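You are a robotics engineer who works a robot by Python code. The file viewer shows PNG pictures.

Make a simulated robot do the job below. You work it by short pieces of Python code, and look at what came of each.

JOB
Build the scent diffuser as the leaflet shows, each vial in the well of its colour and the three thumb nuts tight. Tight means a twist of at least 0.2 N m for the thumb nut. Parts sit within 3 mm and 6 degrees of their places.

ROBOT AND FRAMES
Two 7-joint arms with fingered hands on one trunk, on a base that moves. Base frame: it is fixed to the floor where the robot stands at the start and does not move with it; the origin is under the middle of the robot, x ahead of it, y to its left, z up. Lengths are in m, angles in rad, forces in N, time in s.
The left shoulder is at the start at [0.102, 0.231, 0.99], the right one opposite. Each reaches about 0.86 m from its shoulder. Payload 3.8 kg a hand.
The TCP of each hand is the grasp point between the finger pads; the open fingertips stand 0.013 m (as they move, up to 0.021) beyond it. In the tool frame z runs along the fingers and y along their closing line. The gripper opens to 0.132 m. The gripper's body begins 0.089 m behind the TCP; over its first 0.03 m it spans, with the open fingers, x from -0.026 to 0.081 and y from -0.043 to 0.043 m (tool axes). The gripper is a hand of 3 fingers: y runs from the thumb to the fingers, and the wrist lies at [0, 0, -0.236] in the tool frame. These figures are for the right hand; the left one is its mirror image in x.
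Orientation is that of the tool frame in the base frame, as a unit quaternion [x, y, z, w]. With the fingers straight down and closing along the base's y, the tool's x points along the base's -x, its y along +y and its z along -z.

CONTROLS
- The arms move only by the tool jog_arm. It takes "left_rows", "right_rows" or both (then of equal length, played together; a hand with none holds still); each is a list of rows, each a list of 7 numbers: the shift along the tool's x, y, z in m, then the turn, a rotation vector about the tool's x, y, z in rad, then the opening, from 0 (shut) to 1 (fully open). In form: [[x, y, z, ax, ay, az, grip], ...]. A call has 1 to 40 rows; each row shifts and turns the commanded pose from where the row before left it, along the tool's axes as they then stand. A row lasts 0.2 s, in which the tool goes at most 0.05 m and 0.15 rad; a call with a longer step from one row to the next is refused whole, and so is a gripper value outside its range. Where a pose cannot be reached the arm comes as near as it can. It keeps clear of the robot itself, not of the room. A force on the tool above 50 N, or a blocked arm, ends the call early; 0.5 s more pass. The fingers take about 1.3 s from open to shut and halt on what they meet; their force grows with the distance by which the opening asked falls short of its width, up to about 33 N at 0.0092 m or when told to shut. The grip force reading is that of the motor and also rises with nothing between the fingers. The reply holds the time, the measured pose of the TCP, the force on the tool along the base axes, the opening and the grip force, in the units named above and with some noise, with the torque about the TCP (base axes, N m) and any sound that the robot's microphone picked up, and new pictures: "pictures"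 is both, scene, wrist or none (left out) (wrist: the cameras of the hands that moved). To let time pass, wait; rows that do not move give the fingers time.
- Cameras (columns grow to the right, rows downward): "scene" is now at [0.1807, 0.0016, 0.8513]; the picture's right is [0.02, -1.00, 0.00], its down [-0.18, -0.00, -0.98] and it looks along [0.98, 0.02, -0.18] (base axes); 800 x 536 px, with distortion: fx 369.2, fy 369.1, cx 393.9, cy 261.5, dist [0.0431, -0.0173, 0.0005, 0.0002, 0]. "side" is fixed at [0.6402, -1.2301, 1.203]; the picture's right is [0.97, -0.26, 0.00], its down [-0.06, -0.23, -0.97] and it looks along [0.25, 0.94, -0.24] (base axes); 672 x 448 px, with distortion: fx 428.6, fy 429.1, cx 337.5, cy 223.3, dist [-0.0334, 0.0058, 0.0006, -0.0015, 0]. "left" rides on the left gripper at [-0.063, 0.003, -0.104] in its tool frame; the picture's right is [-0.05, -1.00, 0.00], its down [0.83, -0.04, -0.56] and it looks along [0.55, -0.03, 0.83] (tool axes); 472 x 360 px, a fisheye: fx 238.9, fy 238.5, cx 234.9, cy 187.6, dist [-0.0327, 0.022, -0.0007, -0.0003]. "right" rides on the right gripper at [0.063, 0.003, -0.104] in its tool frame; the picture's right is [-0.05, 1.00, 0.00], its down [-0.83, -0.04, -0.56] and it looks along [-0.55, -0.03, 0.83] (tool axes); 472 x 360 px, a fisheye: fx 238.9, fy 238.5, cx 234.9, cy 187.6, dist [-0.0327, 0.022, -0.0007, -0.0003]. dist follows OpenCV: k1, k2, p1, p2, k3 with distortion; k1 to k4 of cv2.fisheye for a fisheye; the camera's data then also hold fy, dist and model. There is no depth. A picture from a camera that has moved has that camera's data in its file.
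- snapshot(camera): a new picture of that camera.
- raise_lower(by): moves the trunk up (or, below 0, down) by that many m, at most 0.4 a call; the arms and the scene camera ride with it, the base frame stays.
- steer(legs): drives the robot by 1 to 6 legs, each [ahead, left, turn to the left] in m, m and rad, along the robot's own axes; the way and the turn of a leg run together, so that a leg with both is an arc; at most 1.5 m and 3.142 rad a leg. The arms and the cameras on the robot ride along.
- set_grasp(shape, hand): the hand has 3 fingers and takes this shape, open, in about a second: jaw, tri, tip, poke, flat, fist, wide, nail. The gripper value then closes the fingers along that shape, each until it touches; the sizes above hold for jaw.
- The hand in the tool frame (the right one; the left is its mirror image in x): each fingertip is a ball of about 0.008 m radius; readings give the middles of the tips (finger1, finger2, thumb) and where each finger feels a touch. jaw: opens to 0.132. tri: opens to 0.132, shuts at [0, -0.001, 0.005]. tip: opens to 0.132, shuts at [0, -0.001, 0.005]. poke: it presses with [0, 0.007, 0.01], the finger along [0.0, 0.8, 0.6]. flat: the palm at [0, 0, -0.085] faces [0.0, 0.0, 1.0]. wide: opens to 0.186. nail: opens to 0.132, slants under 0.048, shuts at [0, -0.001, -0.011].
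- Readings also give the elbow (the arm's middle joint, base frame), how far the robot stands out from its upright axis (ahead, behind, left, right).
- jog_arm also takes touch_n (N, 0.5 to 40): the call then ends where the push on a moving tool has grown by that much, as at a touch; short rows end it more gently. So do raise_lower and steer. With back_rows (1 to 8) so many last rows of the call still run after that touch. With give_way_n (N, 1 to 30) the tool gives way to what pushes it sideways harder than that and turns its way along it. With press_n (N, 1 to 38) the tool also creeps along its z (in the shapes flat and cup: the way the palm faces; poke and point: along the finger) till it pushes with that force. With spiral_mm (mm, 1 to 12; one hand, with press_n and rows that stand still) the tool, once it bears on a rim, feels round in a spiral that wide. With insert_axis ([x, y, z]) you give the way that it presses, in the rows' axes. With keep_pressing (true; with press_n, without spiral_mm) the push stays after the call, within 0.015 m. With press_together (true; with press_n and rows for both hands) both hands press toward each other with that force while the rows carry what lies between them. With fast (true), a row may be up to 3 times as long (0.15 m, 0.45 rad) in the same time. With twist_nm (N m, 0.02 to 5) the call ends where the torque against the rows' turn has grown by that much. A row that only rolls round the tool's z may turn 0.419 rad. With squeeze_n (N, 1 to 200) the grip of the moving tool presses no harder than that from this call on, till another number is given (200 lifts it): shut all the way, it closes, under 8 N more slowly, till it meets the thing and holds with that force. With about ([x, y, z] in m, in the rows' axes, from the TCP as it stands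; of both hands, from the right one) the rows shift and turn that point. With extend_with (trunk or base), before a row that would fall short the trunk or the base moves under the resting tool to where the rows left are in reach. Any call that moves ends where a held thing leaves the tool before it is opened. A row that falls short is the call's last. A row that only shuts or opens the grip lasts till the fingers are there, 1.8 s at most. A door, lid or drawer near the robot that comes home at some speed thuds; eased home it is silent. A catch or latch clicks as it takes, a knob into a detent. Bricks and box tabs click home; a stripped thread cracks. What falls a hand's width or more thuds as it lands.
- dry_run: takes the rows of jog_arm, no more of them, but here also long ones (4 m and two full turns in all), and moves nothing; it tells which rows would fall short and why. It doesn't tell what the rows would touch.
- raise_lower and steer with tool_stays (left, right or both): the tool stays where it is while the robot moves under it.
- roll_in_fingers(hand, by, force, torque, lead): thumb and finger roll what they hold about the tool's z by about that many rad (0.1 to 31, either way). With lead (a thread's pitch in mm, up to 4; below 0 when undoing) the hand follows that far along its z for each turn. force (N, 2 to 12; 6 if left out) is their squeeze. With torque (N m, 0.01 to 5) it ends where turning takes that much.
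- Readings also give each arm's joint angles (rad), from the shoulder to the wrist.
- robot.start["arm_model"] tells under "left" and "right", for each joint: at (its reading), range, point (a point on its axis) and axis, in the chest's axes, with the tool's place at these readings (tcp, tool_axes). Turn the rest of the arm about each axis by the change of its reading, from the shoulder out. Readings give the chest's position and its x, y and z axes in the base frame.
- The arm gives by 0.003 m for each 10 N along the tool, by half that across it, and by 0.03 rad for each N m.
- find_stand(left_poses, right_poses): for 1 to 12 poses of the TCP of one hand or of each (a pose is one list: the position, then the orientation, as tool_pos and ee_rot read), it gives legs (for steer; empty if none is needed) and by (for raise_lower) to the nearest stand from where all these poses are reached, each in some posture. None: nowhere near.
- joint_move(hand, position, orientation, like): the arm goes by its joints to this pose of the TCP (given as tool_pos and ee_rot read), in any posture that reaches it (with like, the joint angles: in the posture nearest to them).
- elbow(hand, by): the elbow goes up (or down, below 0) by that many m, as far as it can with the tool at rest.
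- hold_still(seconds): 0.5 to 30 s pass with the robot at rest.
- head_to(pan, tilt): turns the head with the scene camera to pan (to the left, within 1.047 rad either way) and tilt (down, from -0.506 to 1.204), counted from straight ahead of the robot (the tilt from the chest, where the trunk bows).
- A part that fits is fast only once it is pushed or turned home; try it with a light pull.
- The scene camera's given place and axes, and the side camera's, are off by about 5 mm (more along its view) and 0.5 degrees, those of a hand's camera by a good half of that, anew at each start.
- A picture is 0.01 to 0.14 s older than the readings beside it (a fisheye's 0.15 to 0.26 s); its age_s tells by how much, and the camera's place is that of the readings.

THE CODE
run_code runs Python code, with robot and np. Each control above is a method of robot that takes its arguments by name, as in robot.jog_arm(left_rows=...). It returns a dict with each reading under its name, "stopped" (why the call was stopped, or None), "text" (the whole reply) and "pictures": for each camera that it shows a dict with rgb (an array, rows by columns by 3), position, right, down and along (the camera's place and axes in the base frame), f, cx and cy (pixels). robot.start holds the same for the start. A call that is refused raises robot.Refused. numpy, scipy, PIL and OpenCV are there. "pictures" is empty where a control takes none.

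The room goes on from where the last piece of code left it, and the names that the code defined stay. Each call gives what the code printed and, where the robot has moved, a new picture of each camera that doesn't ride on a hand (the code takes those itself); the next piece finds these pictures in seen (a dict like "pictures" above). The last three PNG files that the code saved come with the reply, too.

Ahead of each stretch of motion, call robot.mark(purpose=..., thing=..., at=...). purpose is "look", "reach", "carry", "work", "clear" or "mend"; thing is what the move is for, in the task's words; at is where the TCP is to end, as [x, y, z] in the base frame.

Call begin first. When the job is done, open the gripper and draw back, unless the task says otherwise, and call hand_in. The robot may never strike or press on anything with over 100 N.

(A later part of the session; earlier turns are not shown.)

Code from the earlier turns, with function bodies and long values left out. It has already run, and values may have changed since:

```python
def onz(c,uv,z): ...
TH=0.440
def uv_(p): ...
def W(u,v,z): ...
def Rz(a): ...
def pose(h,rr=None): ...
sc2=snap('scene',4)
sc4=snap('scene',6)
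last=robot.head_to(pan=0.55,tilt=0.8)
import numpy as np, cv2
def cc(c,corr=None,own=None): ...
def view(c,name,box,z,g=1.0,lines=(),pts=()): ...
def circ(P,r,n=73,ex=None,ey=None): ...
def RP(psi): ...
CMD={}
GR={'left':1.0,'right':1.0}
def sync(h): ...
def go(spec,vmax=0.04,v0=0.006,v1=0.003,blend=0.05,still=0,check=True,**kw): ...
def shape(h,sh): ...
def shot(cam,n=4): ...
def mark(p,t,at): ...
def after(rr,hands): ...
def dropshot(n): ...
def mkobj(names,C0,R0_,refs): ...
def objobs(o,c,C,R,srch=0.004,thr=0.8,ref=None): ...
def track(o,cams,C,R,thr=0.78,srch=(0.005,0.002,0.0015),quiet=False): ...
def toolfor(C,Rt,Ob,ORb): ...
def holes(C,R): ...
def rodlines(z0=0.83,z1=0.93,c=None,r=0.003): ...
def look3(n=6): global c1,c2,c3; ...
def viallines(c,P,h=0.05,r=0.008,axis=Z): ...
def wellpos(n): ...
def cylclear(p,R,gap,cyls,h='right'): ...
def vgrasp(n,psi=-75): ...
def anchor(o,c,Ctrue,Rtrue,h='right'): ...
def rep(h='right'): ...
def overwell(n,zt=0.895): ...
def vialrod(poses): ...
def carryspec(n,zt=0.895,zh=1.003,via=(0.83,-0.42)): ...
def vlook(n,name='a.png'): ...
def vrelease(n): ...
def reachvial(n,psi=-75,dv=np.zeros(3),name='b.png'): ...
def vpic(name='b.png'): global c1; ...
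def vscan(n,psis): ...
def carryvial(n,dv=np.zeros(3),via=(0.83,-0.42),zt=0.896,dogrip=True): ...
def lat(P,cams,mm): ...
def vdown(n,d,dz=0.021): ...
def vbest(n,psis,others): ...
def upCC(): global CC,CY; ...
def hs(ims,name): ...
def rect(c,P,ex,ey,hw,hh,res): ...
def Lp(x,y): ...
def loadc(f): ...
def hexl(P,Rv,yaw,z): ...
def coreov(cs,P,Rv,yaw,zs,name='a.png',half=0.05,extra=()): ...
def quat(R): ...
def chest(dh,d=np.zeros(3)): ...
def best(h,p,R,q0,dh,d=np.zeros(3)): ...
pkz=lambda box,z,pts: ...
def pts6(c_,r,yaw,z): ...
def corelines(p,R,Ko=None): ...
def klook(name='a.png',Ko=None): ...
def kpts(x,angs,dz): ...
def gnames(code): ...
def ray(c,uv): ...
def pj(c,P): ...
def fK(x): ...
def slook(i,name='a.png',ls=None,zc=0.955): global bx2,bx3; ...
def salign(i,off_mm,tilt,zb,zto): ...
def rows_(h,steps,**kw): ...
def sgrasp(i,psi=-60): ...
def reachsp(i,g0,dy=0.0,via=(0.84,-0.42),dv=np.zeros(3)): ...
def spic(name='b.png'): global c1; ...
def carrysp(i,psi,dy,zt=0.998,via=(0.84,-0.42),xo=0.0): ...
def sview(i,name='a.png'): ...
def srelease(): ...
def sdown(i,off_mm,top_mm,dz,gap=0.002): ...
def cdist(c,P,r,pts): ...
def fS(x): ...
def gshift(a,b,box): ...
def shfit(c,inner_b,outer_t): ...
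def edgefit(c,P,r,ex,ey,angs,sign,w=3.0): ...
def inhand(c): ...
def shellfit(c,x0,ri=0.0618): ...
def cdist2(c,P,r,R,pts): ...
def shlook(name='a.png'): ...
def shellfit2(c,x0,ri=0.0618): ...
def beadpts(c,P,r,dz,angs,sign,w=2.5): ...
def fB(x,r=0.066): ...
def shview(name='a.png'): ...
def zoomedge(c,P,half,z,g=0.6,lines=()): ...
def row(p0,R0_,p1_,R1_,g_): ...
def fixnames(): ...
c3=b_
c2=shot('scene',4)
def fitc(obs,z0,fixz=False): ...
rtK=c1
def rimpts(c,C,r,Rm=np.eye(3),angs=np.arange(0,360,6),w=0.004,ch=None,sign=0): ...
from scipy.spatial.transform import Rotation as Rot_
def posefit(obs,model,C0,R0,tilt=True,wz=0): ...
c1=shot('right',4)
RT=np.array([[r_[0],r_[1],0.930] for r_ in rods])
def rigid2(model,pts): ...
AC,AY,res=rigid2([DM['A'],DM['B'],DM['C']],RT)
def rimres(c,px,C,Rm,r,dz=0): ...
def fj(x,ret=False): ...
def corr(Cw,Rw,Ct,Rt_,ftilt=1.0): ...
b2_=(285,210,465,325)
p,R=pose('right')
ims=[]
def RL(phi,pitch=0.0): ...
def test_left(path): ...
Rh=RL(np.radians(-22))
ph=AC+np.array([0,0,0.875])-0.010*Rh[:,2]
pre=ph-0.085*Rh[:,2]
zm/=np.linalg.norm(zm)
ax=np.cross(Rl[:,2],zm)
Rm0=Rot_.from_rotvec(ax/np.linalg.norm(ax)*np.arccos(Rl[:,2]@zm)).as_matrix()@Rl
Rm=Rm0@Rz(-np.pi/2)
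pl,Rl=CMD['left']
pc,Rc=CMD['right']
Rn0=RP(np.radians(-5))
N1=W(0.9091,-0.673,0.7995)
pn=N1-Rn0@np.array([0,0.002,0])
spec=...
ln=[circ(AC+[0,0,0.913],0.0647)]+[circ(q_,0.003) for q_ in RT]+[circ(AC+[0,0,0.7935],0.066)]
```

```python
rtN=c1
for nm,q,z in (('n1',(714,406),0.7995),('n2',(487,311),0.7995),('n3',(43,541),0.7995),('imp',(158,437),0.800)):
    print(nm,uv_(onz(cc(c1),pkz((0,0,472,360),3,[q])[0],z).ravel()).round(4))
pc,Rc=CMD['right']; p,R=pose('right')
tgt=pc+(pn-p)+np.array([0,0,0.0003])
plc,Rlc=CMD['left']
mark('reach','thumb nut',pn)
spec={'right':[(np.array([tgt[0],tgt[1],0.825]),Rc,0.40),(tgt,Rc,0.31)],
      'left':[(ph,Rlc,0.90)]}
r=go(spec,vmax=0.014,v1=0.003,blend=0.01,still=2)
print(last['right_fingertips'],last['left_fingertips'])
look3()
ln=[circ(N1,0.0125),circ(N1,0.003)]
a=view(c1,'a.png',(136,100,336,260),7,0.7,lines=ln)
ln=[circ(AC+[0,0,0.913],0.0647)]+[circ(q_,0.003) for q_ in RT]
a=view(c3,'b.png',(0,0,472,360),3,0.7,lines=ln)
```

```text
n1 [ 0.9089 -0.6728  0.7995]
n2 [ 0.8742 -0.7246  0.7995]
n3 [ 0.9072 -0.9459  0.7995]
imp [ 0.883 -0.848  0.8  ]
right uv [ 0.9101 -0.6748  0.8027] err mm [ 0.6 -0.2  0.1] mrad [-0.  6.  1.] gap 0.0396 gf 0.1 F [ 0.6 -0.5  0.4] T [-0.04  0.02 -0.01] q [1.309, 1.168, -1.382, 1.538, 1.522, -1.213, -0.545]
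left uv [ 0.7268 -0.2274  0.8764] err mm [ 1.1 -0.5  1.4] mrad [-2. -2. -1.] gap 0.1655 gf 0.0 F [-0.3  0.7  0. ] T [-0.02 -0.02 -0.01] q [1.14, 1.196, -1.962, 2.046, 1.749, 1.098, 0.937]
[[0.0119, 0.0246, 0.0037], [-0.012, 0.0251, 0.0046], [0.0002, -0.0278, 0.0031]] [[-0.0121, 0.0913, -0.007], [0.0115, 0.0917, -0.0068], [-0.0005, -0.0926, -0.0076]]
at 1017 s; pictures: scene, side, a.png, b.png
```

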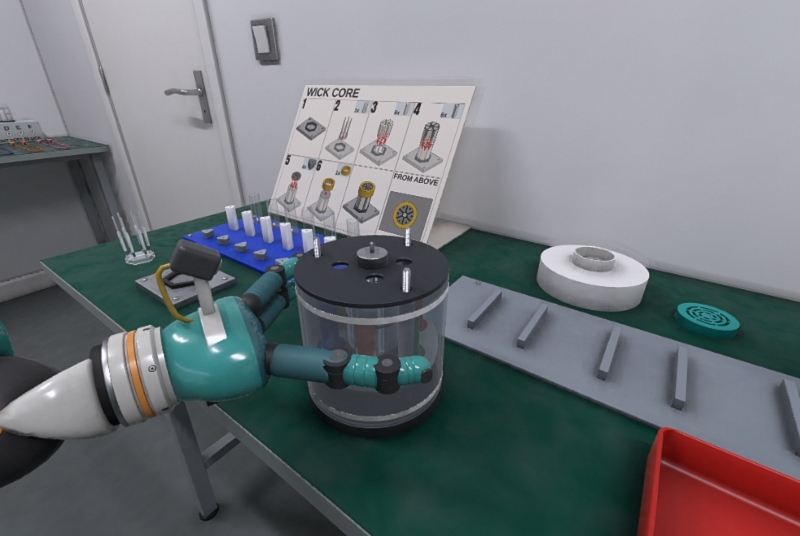

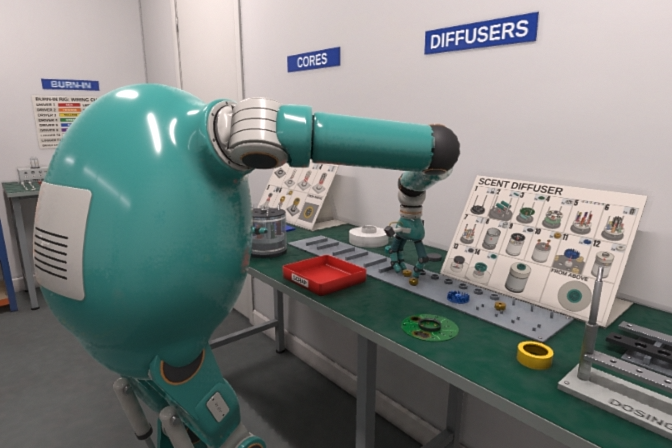

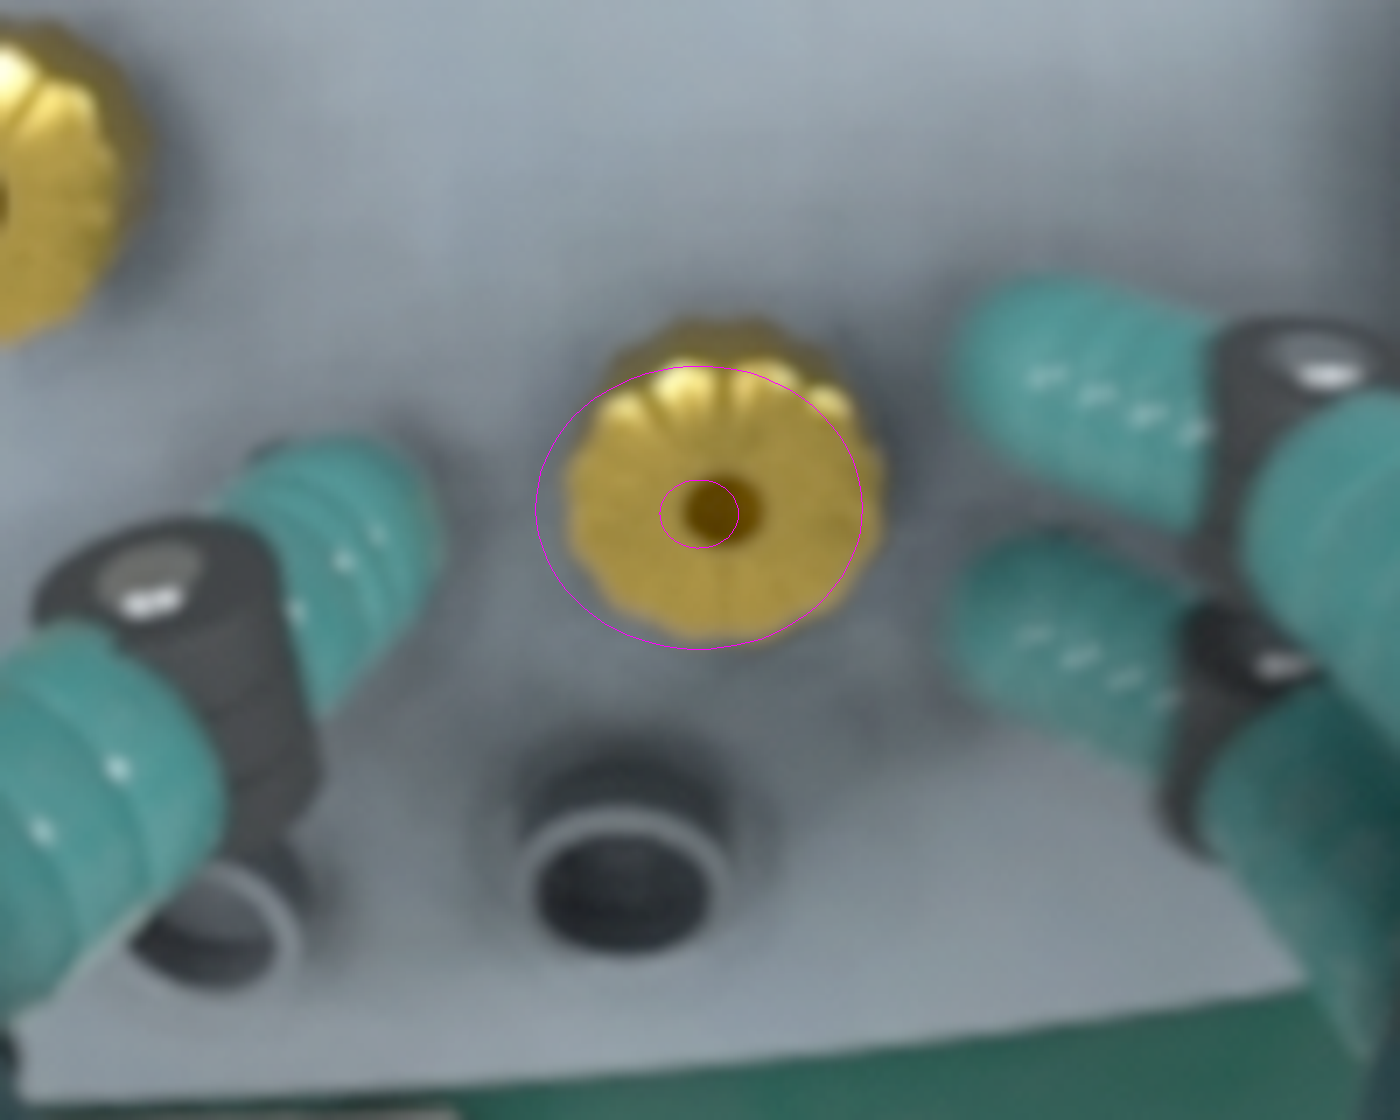

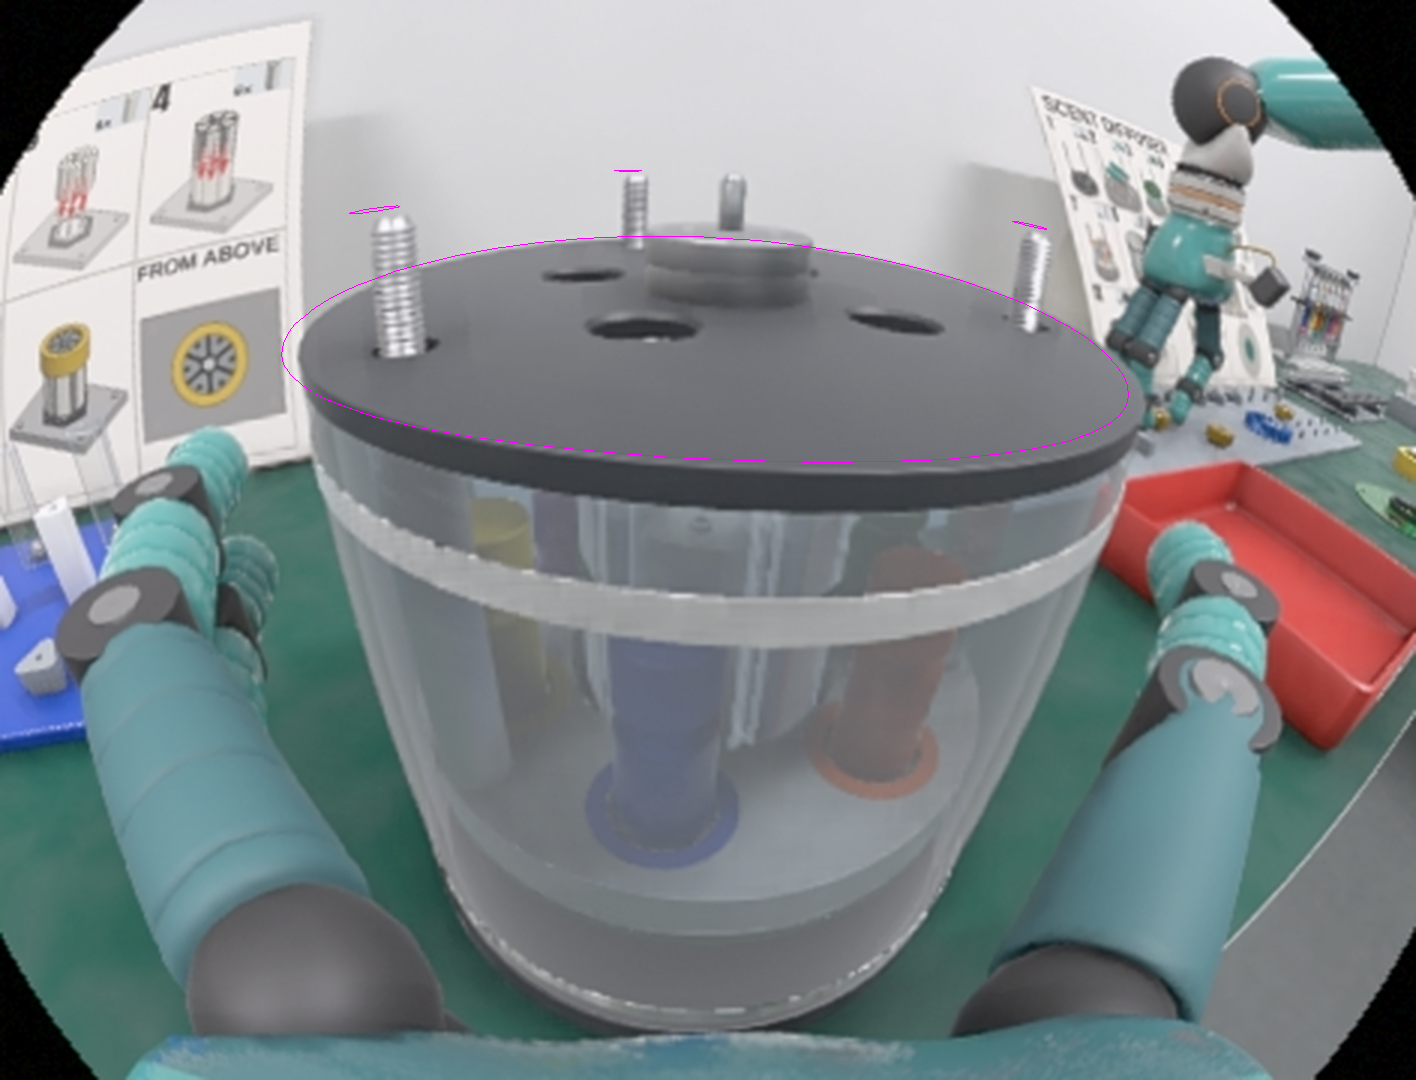

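```python
c2_0=c2
rows=[[0,0,0,0,0,0,0]]
r=robot.jog_arm(left_rows=rows,right_rows=rows,squeeze_n=10)
GR['left']=0;GR['right']=0
after(r,['right','left'])
print(last['right_fingertips'],last['left_fingertips'])
look3()
ln=[circ(N1,0.0125),circ(N1,0.003)]
a=view(c1,'a.png',(136,100,336,260),5,0.7,lines=ln)
ln=[circ(AC+[0,0,0.913],0.0647)]+[circ(q_,0.003) for q_ in RT]
a=view(c3,'b.png',(80,40,400,170),6,0.7)
a=view(c2,'c.png',b2_,8,0.7,lines=ln)
```

```text
* left_touch : [[-0.0116, 0.064, 0.0034], [0.0121, 0.0645, 0.0032], [0.0007, -0.0645, 0.004]]
  * right_touch : [[0.0116, 0.0118, 0.0055], [-0.0069, 0.0069, 0.0109], [0.0007, -0.0097, 0.0031]]
right uv [ 0.9101 -0.6747  0.8028] err mm [ 0.6 -0.1  0.2] mrad [-0.  6.  1.] gap 0.0124 gf 8.5 F [-0.8 -0.4  0. ] T [ 0.03 -0.    0.01] q [1.309, 1.168, -1.382, 1.538, 1.522, -1.213, -0.545]
left uv [ 0.7264 -0.2272  0.8764] err mm [ 0.8 -0.3  1.4] mrad [-1. -3.  1.] gap 0.1264 gf 9.3 F [ 0.1  1.5 -0.1] T [-0.01 -0.   -0.03] q [1.14, 1.196, -1.963, 2.046, 1.747, 1.098, 0.939]
[[0.0121, 0.0133, 0.0049], [-0.0124, 0.0093, 0.0025], [-0.0001, -0.0134, 0.0034]] [[-0.0113, 0.0688, 0.0063], [0.012, 0.0688, 0.0063], [-0.0004, -0.07, 0.0056]]
at 1027 s; pictures: scene, side, a.png, b.png, c.png
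```

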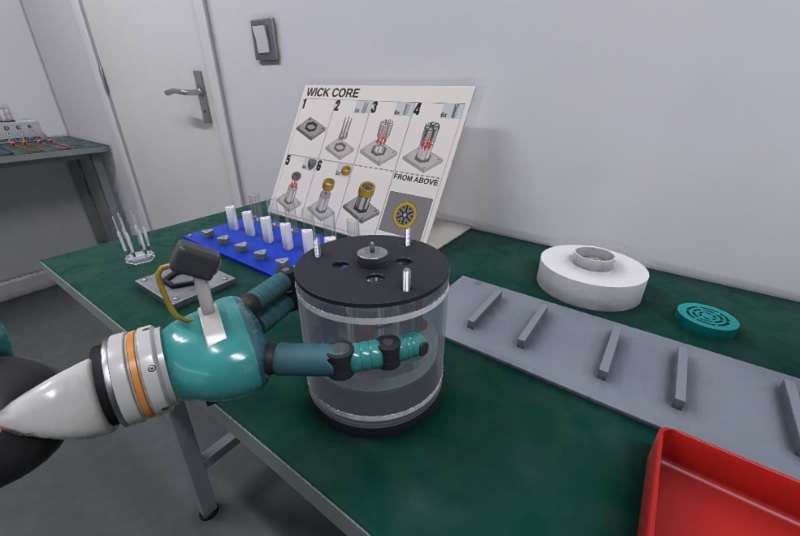

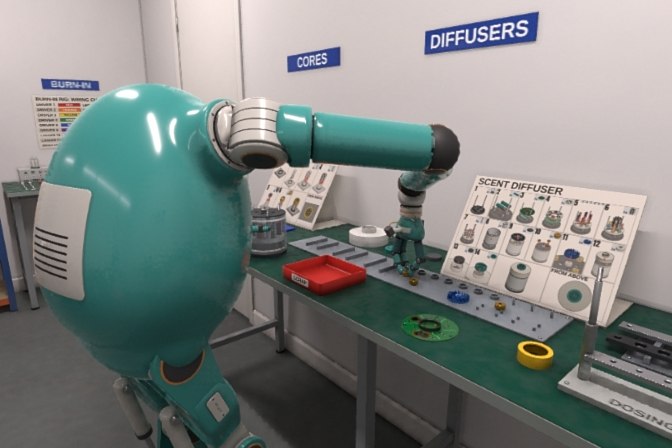

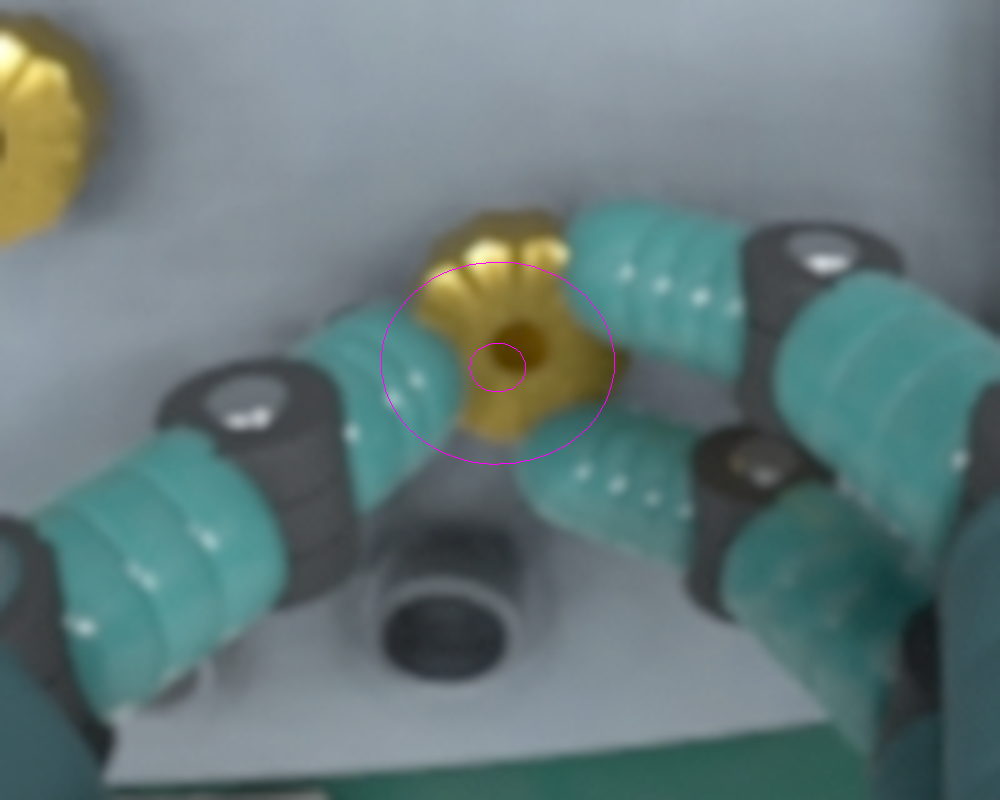

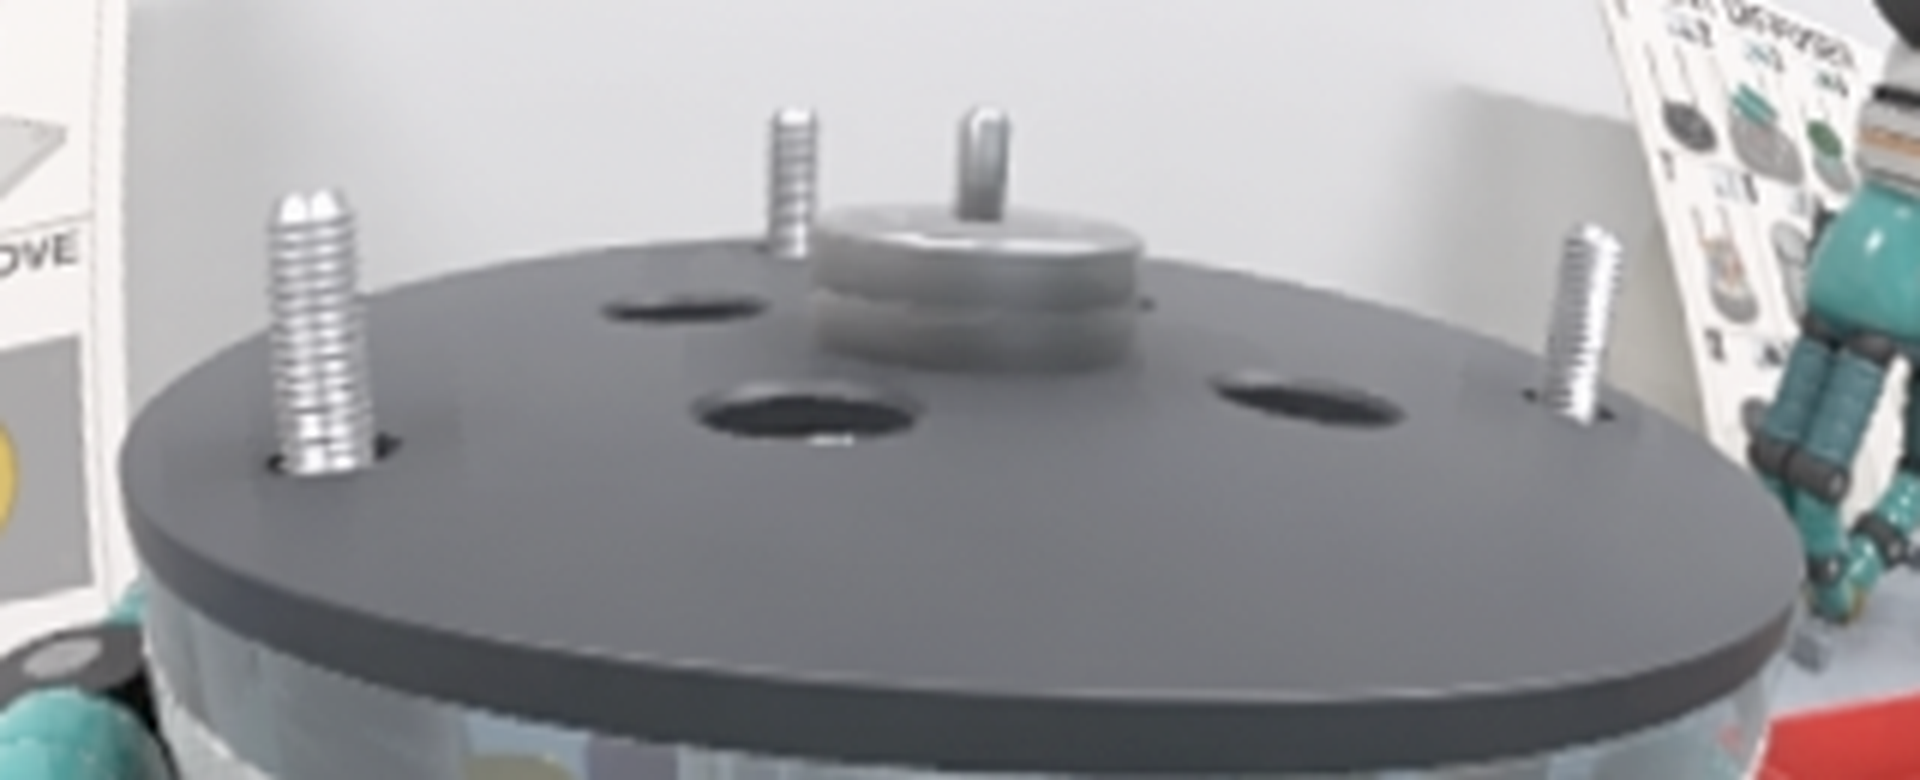

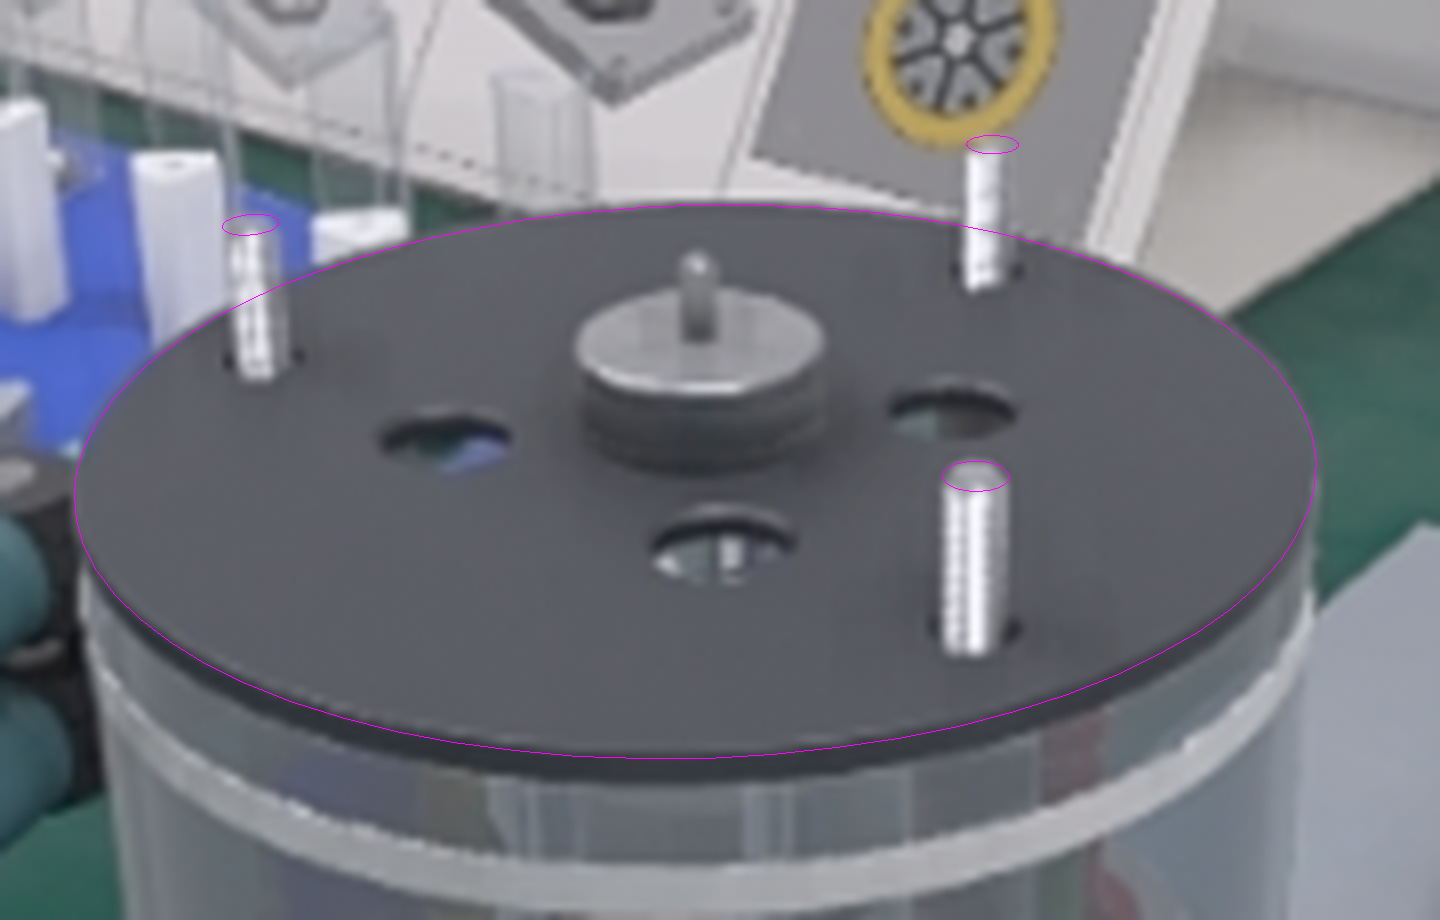

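```python
c1_0=c1
pc,Rc=CMD['right']
mark('carry','thumb nut',RT[2]+np.array([0,0,0.018]))
r=go({'right':[(pc+np.array([0,0,0.025]),Rc,0)]},vmax=0.010,v0=0.003,still=2)
print(r['right_fingertips'],r.get('right_mean force'))
c1=shot('right',4); c3=shot('left',6)
p,R=pose('right')
q=pj(c3,p)[0]
hs([view(c1_0,None,(186,130,286,220),8,0.7),view(c1,None,(186,130,286,220),8,0.7)],'a.png')
cs=shot('side',6); q2=pj(cs,p)[0]
hs([view(c3,None,(int(q[0])-22,int(q[1])-28,int(q[0])+22,int(q[1])+16),18,0.8),view(cs,None,(int(q2[0])-22,int(q2[1])-28,int(q2[0])+22,int(q2[1])+16),18,0.8)],'b.png')
```

```text
* left_touch : [[-0.0118, 0.064, 0.0032], [0.0125, 0.0642, 0.0017], [-0.0005, -0.0647, 0.0038]]
  * right_touch : [[0.011, 0.0121, 0.0051], [-0.0067, 0.005, 0.0084], [0.0008, -0.0091, 0.0044]]
right uv [ 0.9106 -0.6757  0.8271] err mm [ 1.1 -1.1 -0.5] mrad [-0.  6.  1.] gap 0.0105 gf 10.3 F [ 0.   0.  -0.9] T [-0.02 -0.   -0.02] q [1.353, 1.201, -1.391, 1.567, 1.557, -1.243, -0.541]
[[0.0121, 0.0133, 0.0049], [-0.0112, 0.0069, 0.0033], [-0.0001, -0.0134, 0.0034]] [0.27, 0.13, -0.25]
at 1033 s; pictures: scene, side, a.png, b.png
```

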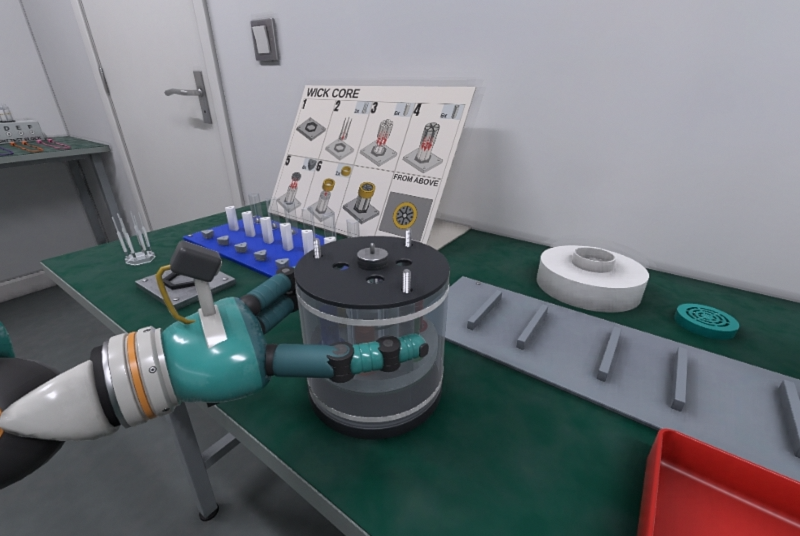

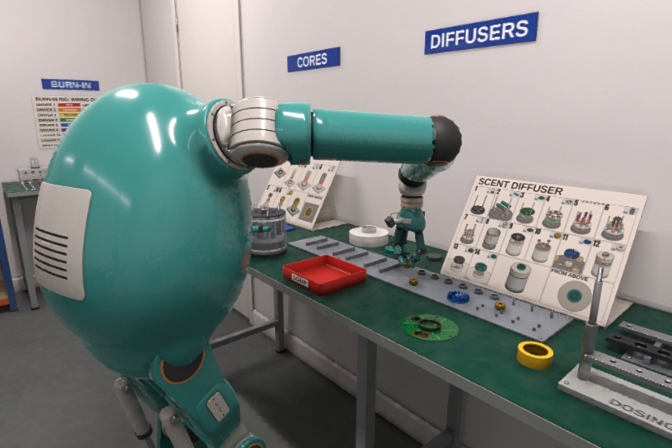

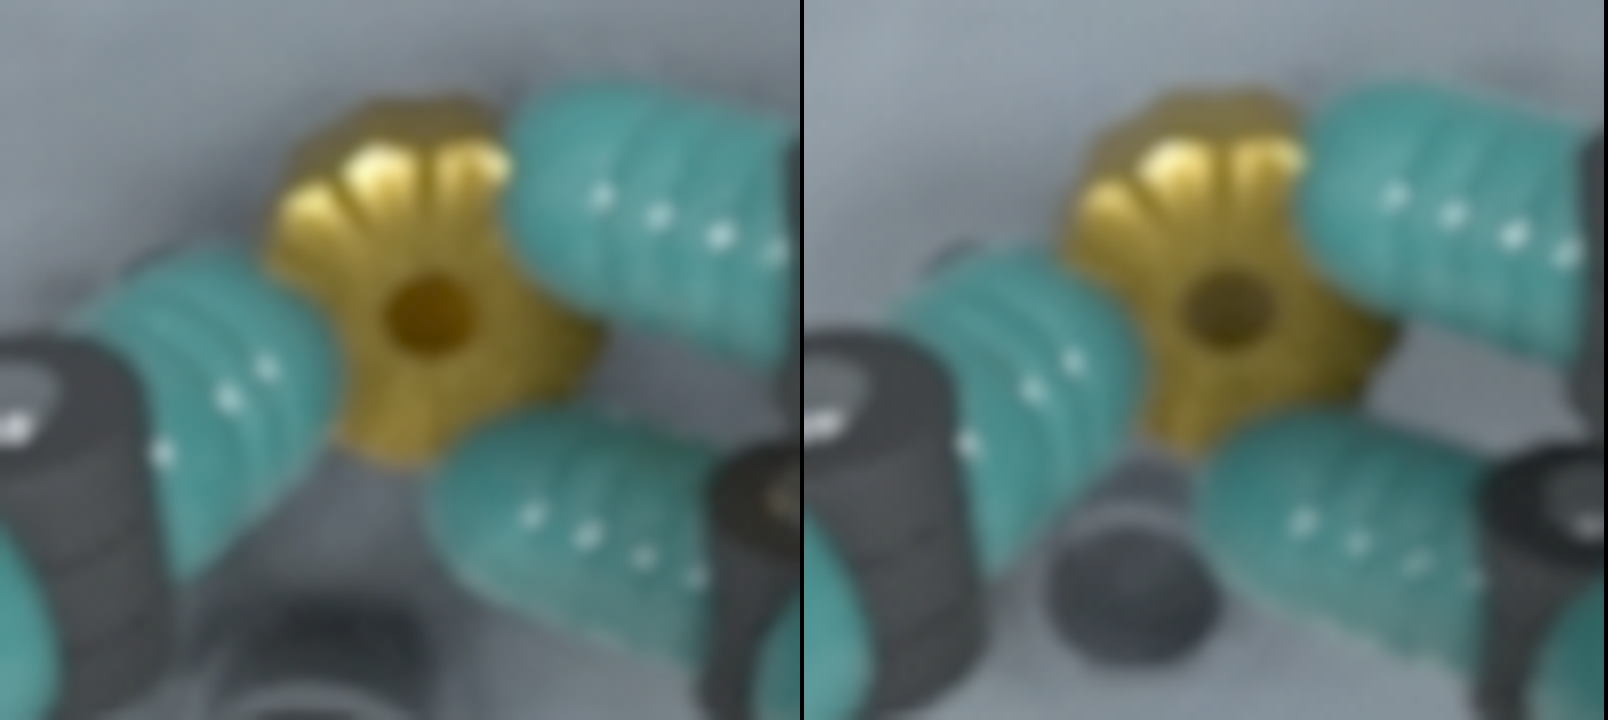

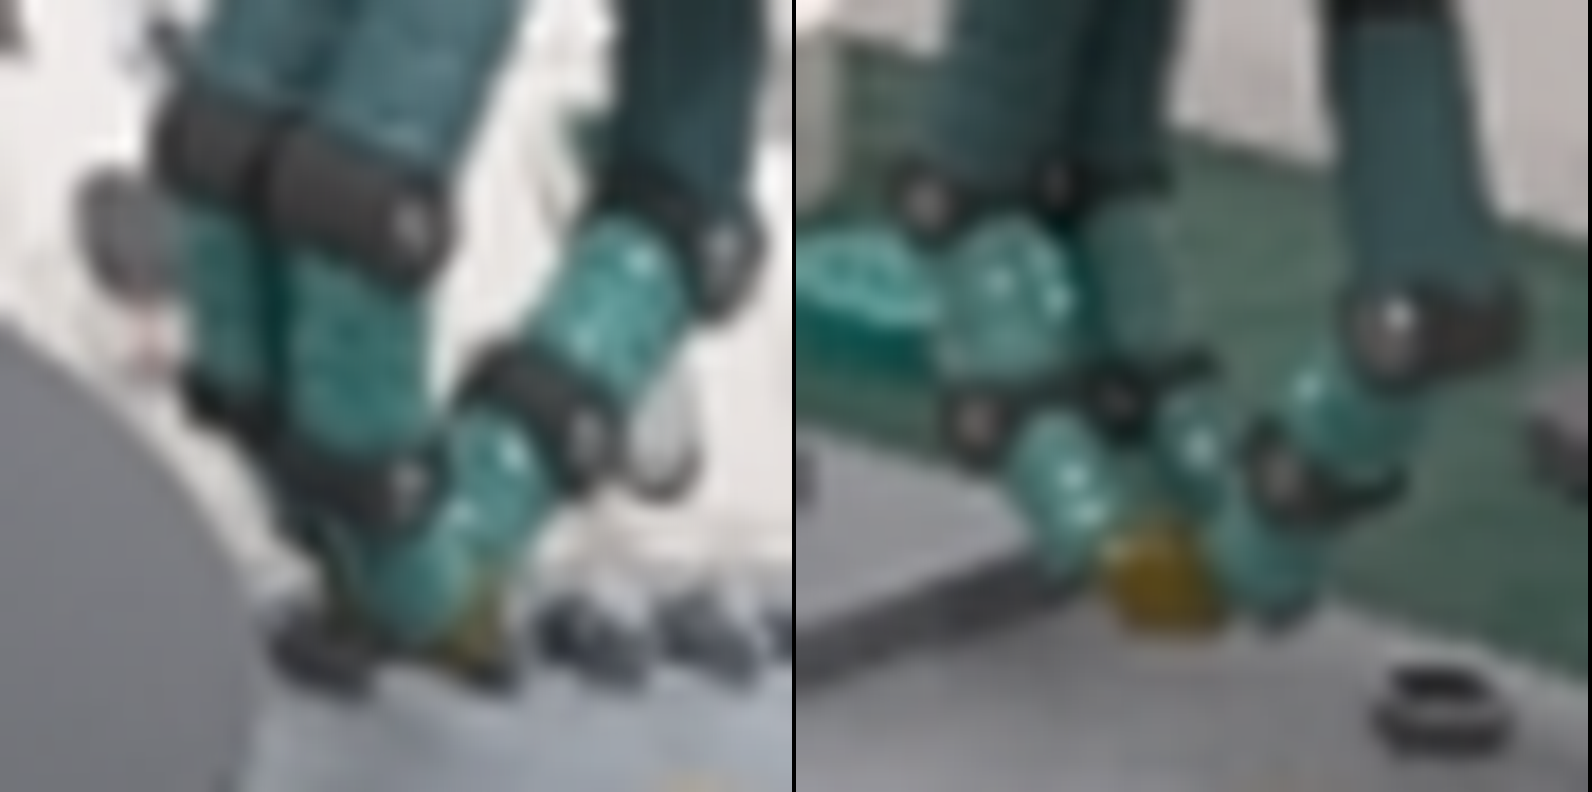

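```python
p,R=pose('right')
qh=pkz((186,130,286,220),8,[(1228-804,310)])[0]
for zt in (0.003,0.005,0.007):
    print(R.T@(onz(cc(c1),qh,p[2]-zt).ravel()-p))
On=R.T@(onz(cc(c1),qh,p[2]-0.0045).ravel()-p)   # nut top centre in tool
pc,Rc=CMD['right']
pt=RT[2]+np.array([0,0,0.006+0.015])-Rc@On
print(uv_(pt))
spec={'right':[(pc+np.array([0,0,0.06]),Rc,0),(W(0.80,-0.45,0.975),Rc,0),(pt+np.array([0,0,0.02]),Rc,0),(pt,Rc,0)]}
r=go(spec,vmax=0.04,v1=0.004,blend=0.05,still=2)
def nutview(k,zs=(0.930,),extra=[]):
    look3()
    T=RT[k]
    ln=[np.array([[T[0],T[1],0.913],[T[0],T[1],0.965]])]+extra
    q=pj(c2,T+[0,0,0.006])[0]; bs=(int(q[0])-35,int(q[1])-35,int(q[0])+35,int(q[1])+35)
    q=pj(c3,T+[0,0,0.006])[0]; hw=50 if k!=1 else 35; bl=(int(q[0])-hw,max(0,int(q[1])-hw),int(q[0])+hw,max(0,int(q[1])-hw)+2*hw)
    zl=9 if k!=1 else 13
    hs([view(c2,None,bs,13,0.7,lines=ln),view(c3,None,bl,zl,0.7,lines=ln)],'a.png')
    view(c1,'b.png',(186,120,286,220),9,0.7,lines=ln)
    return bs,bl
bs,bl=nutview(2); print(bs,bl)
```

```text
[0.0032 0.0022 0.003 ]
[0.0021 0.0022 0.005 ]
[0.001  0.0022 0.007 ]
[ 0.718  -0.2815  0.9555]
  * left_touch : [[-0.0115, 0.0631, 0.003], [0.0119, 0.0628, 0.0033], [0.0007, -0.0648, 0.0036]]
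  * right_touch : [[0.0115, 0.0117, 0.0052], [-0.0077, 0.005, 0.0035], [0.0009, -0.009, 0.0042]]
right uv [ 0.7191 -0.2814  0.9558] err mm [1.1 0.1 0.3] mrad [-0.  6.  1.] gap 0.0081 gf 9.3 F [ 0.2  0.  -0.8] T [ 0.01 -0.03  0.02] q [1.841, 0.314, -1.34, 1.4, 1.651, -1.52, 0.253]
(371, 227, 441, 297) (298, 15, 398, 115)
at 1044 s; pictures: scene, side, a.png, b.png
```

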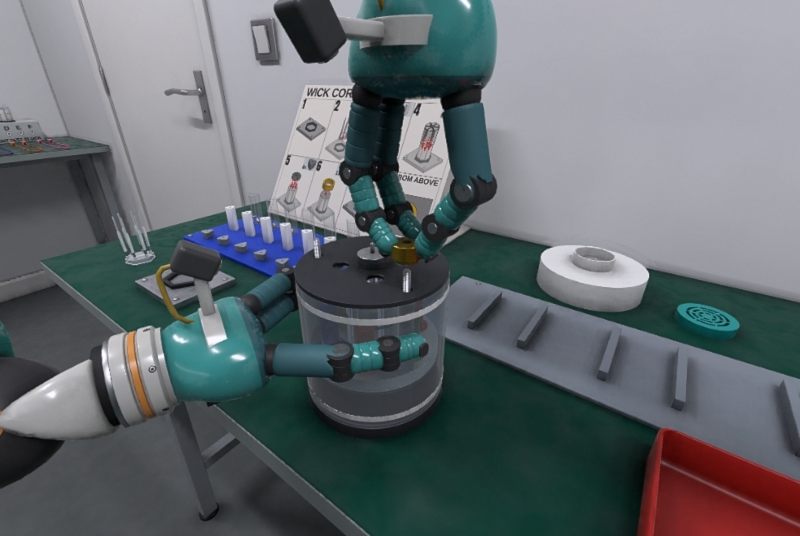

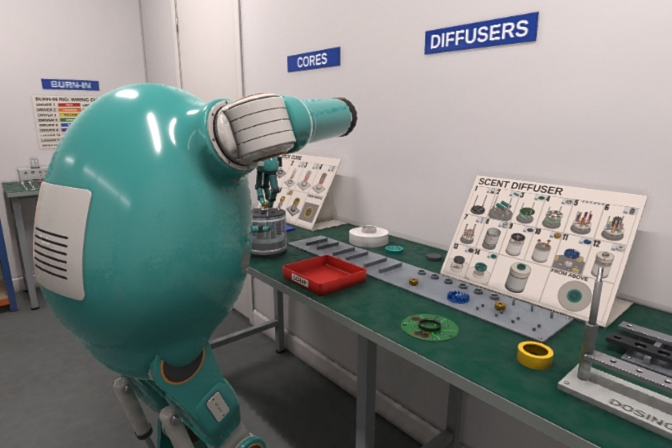

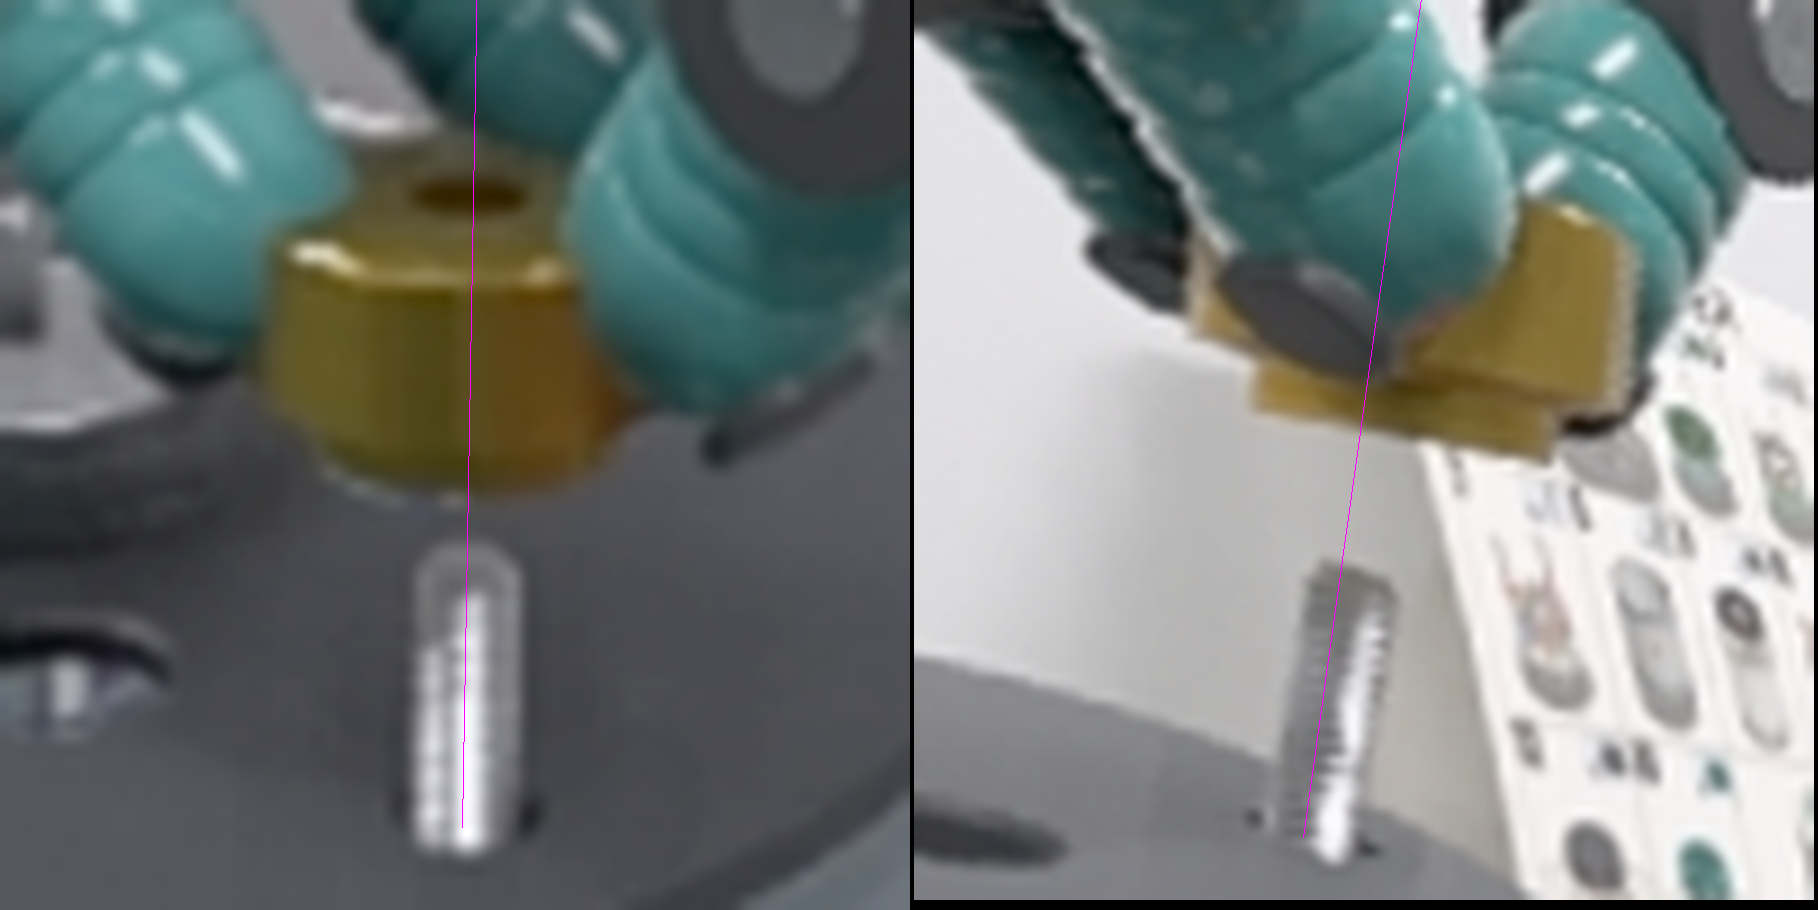

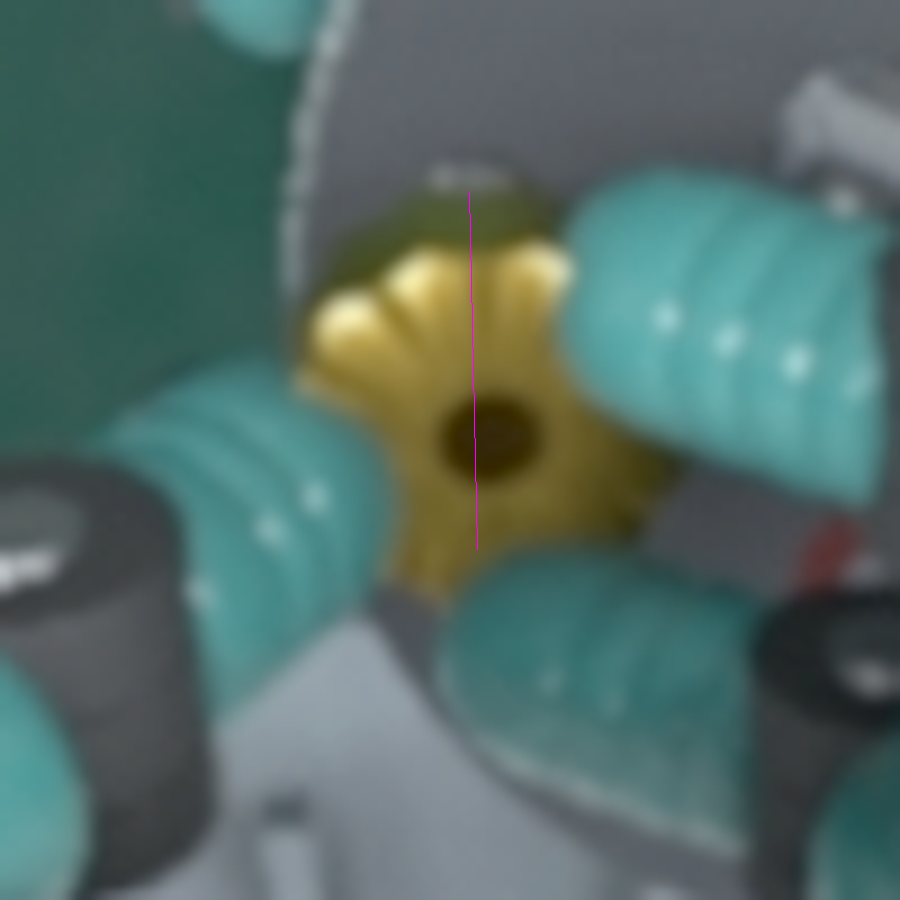

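```python
def latd(T,cams,mm):
    A=[]
    for c in cams:
        d=T-np.array(c['position']); d[2]=0; d/=np.linalg.norm(d)
        n=np.array([d[1],-d[0]])
        # sign: positive = to the right in the picture
        s_=np.sign((pj(c,T+0.001*np.r_[n,0])-pj(c,T))[0][0])
        A.append(n*s_)
    x=np.linalg.lstsq(np.array(A),np.array(mm)*1e-3,rcond=None)[0]
    return np.r_[x,0]
off=latd(RT[2],[c2,c3],[-0.3,1.85]); print(uv_(off))
pc,Rc=CMD['right']
r=go({'right':[(pc-off+np.array([0,0,-0.004]),Rc,0)]},vmax=0.003,v0=0.002,v1=0.002,still=2)
bs,bl=nutview(2)
```

```text
[-0.0017 -0.0008  0.    ]
  * left_touch : [[-0.0115, 0.0633, 0.0032], [0.0125, 0.0633, 0.0021], [0.0005, -0.0654, 0.0045]]
  * right_touch : [[0.011, 0.0117, 0.0051], [-0.0083, 0.0034, 0.006], [0.0006, -0.0093, 0.0036]]
right uv [ 0.7198 -0.2811  0.9517] err mm [ 0.1 -0.5  0.2] mrad [-0.  6.  1.] gap 0.0079 gf 10.0 F [ 1.4 -0.8  0.6] T [-0.    0.01 -0.01] q [1.836, 0.311, -1.344, 1.393, 1.644, -1.515, 0.25]
at 1052 s; pictures: scene, side, a.png, b.png
```

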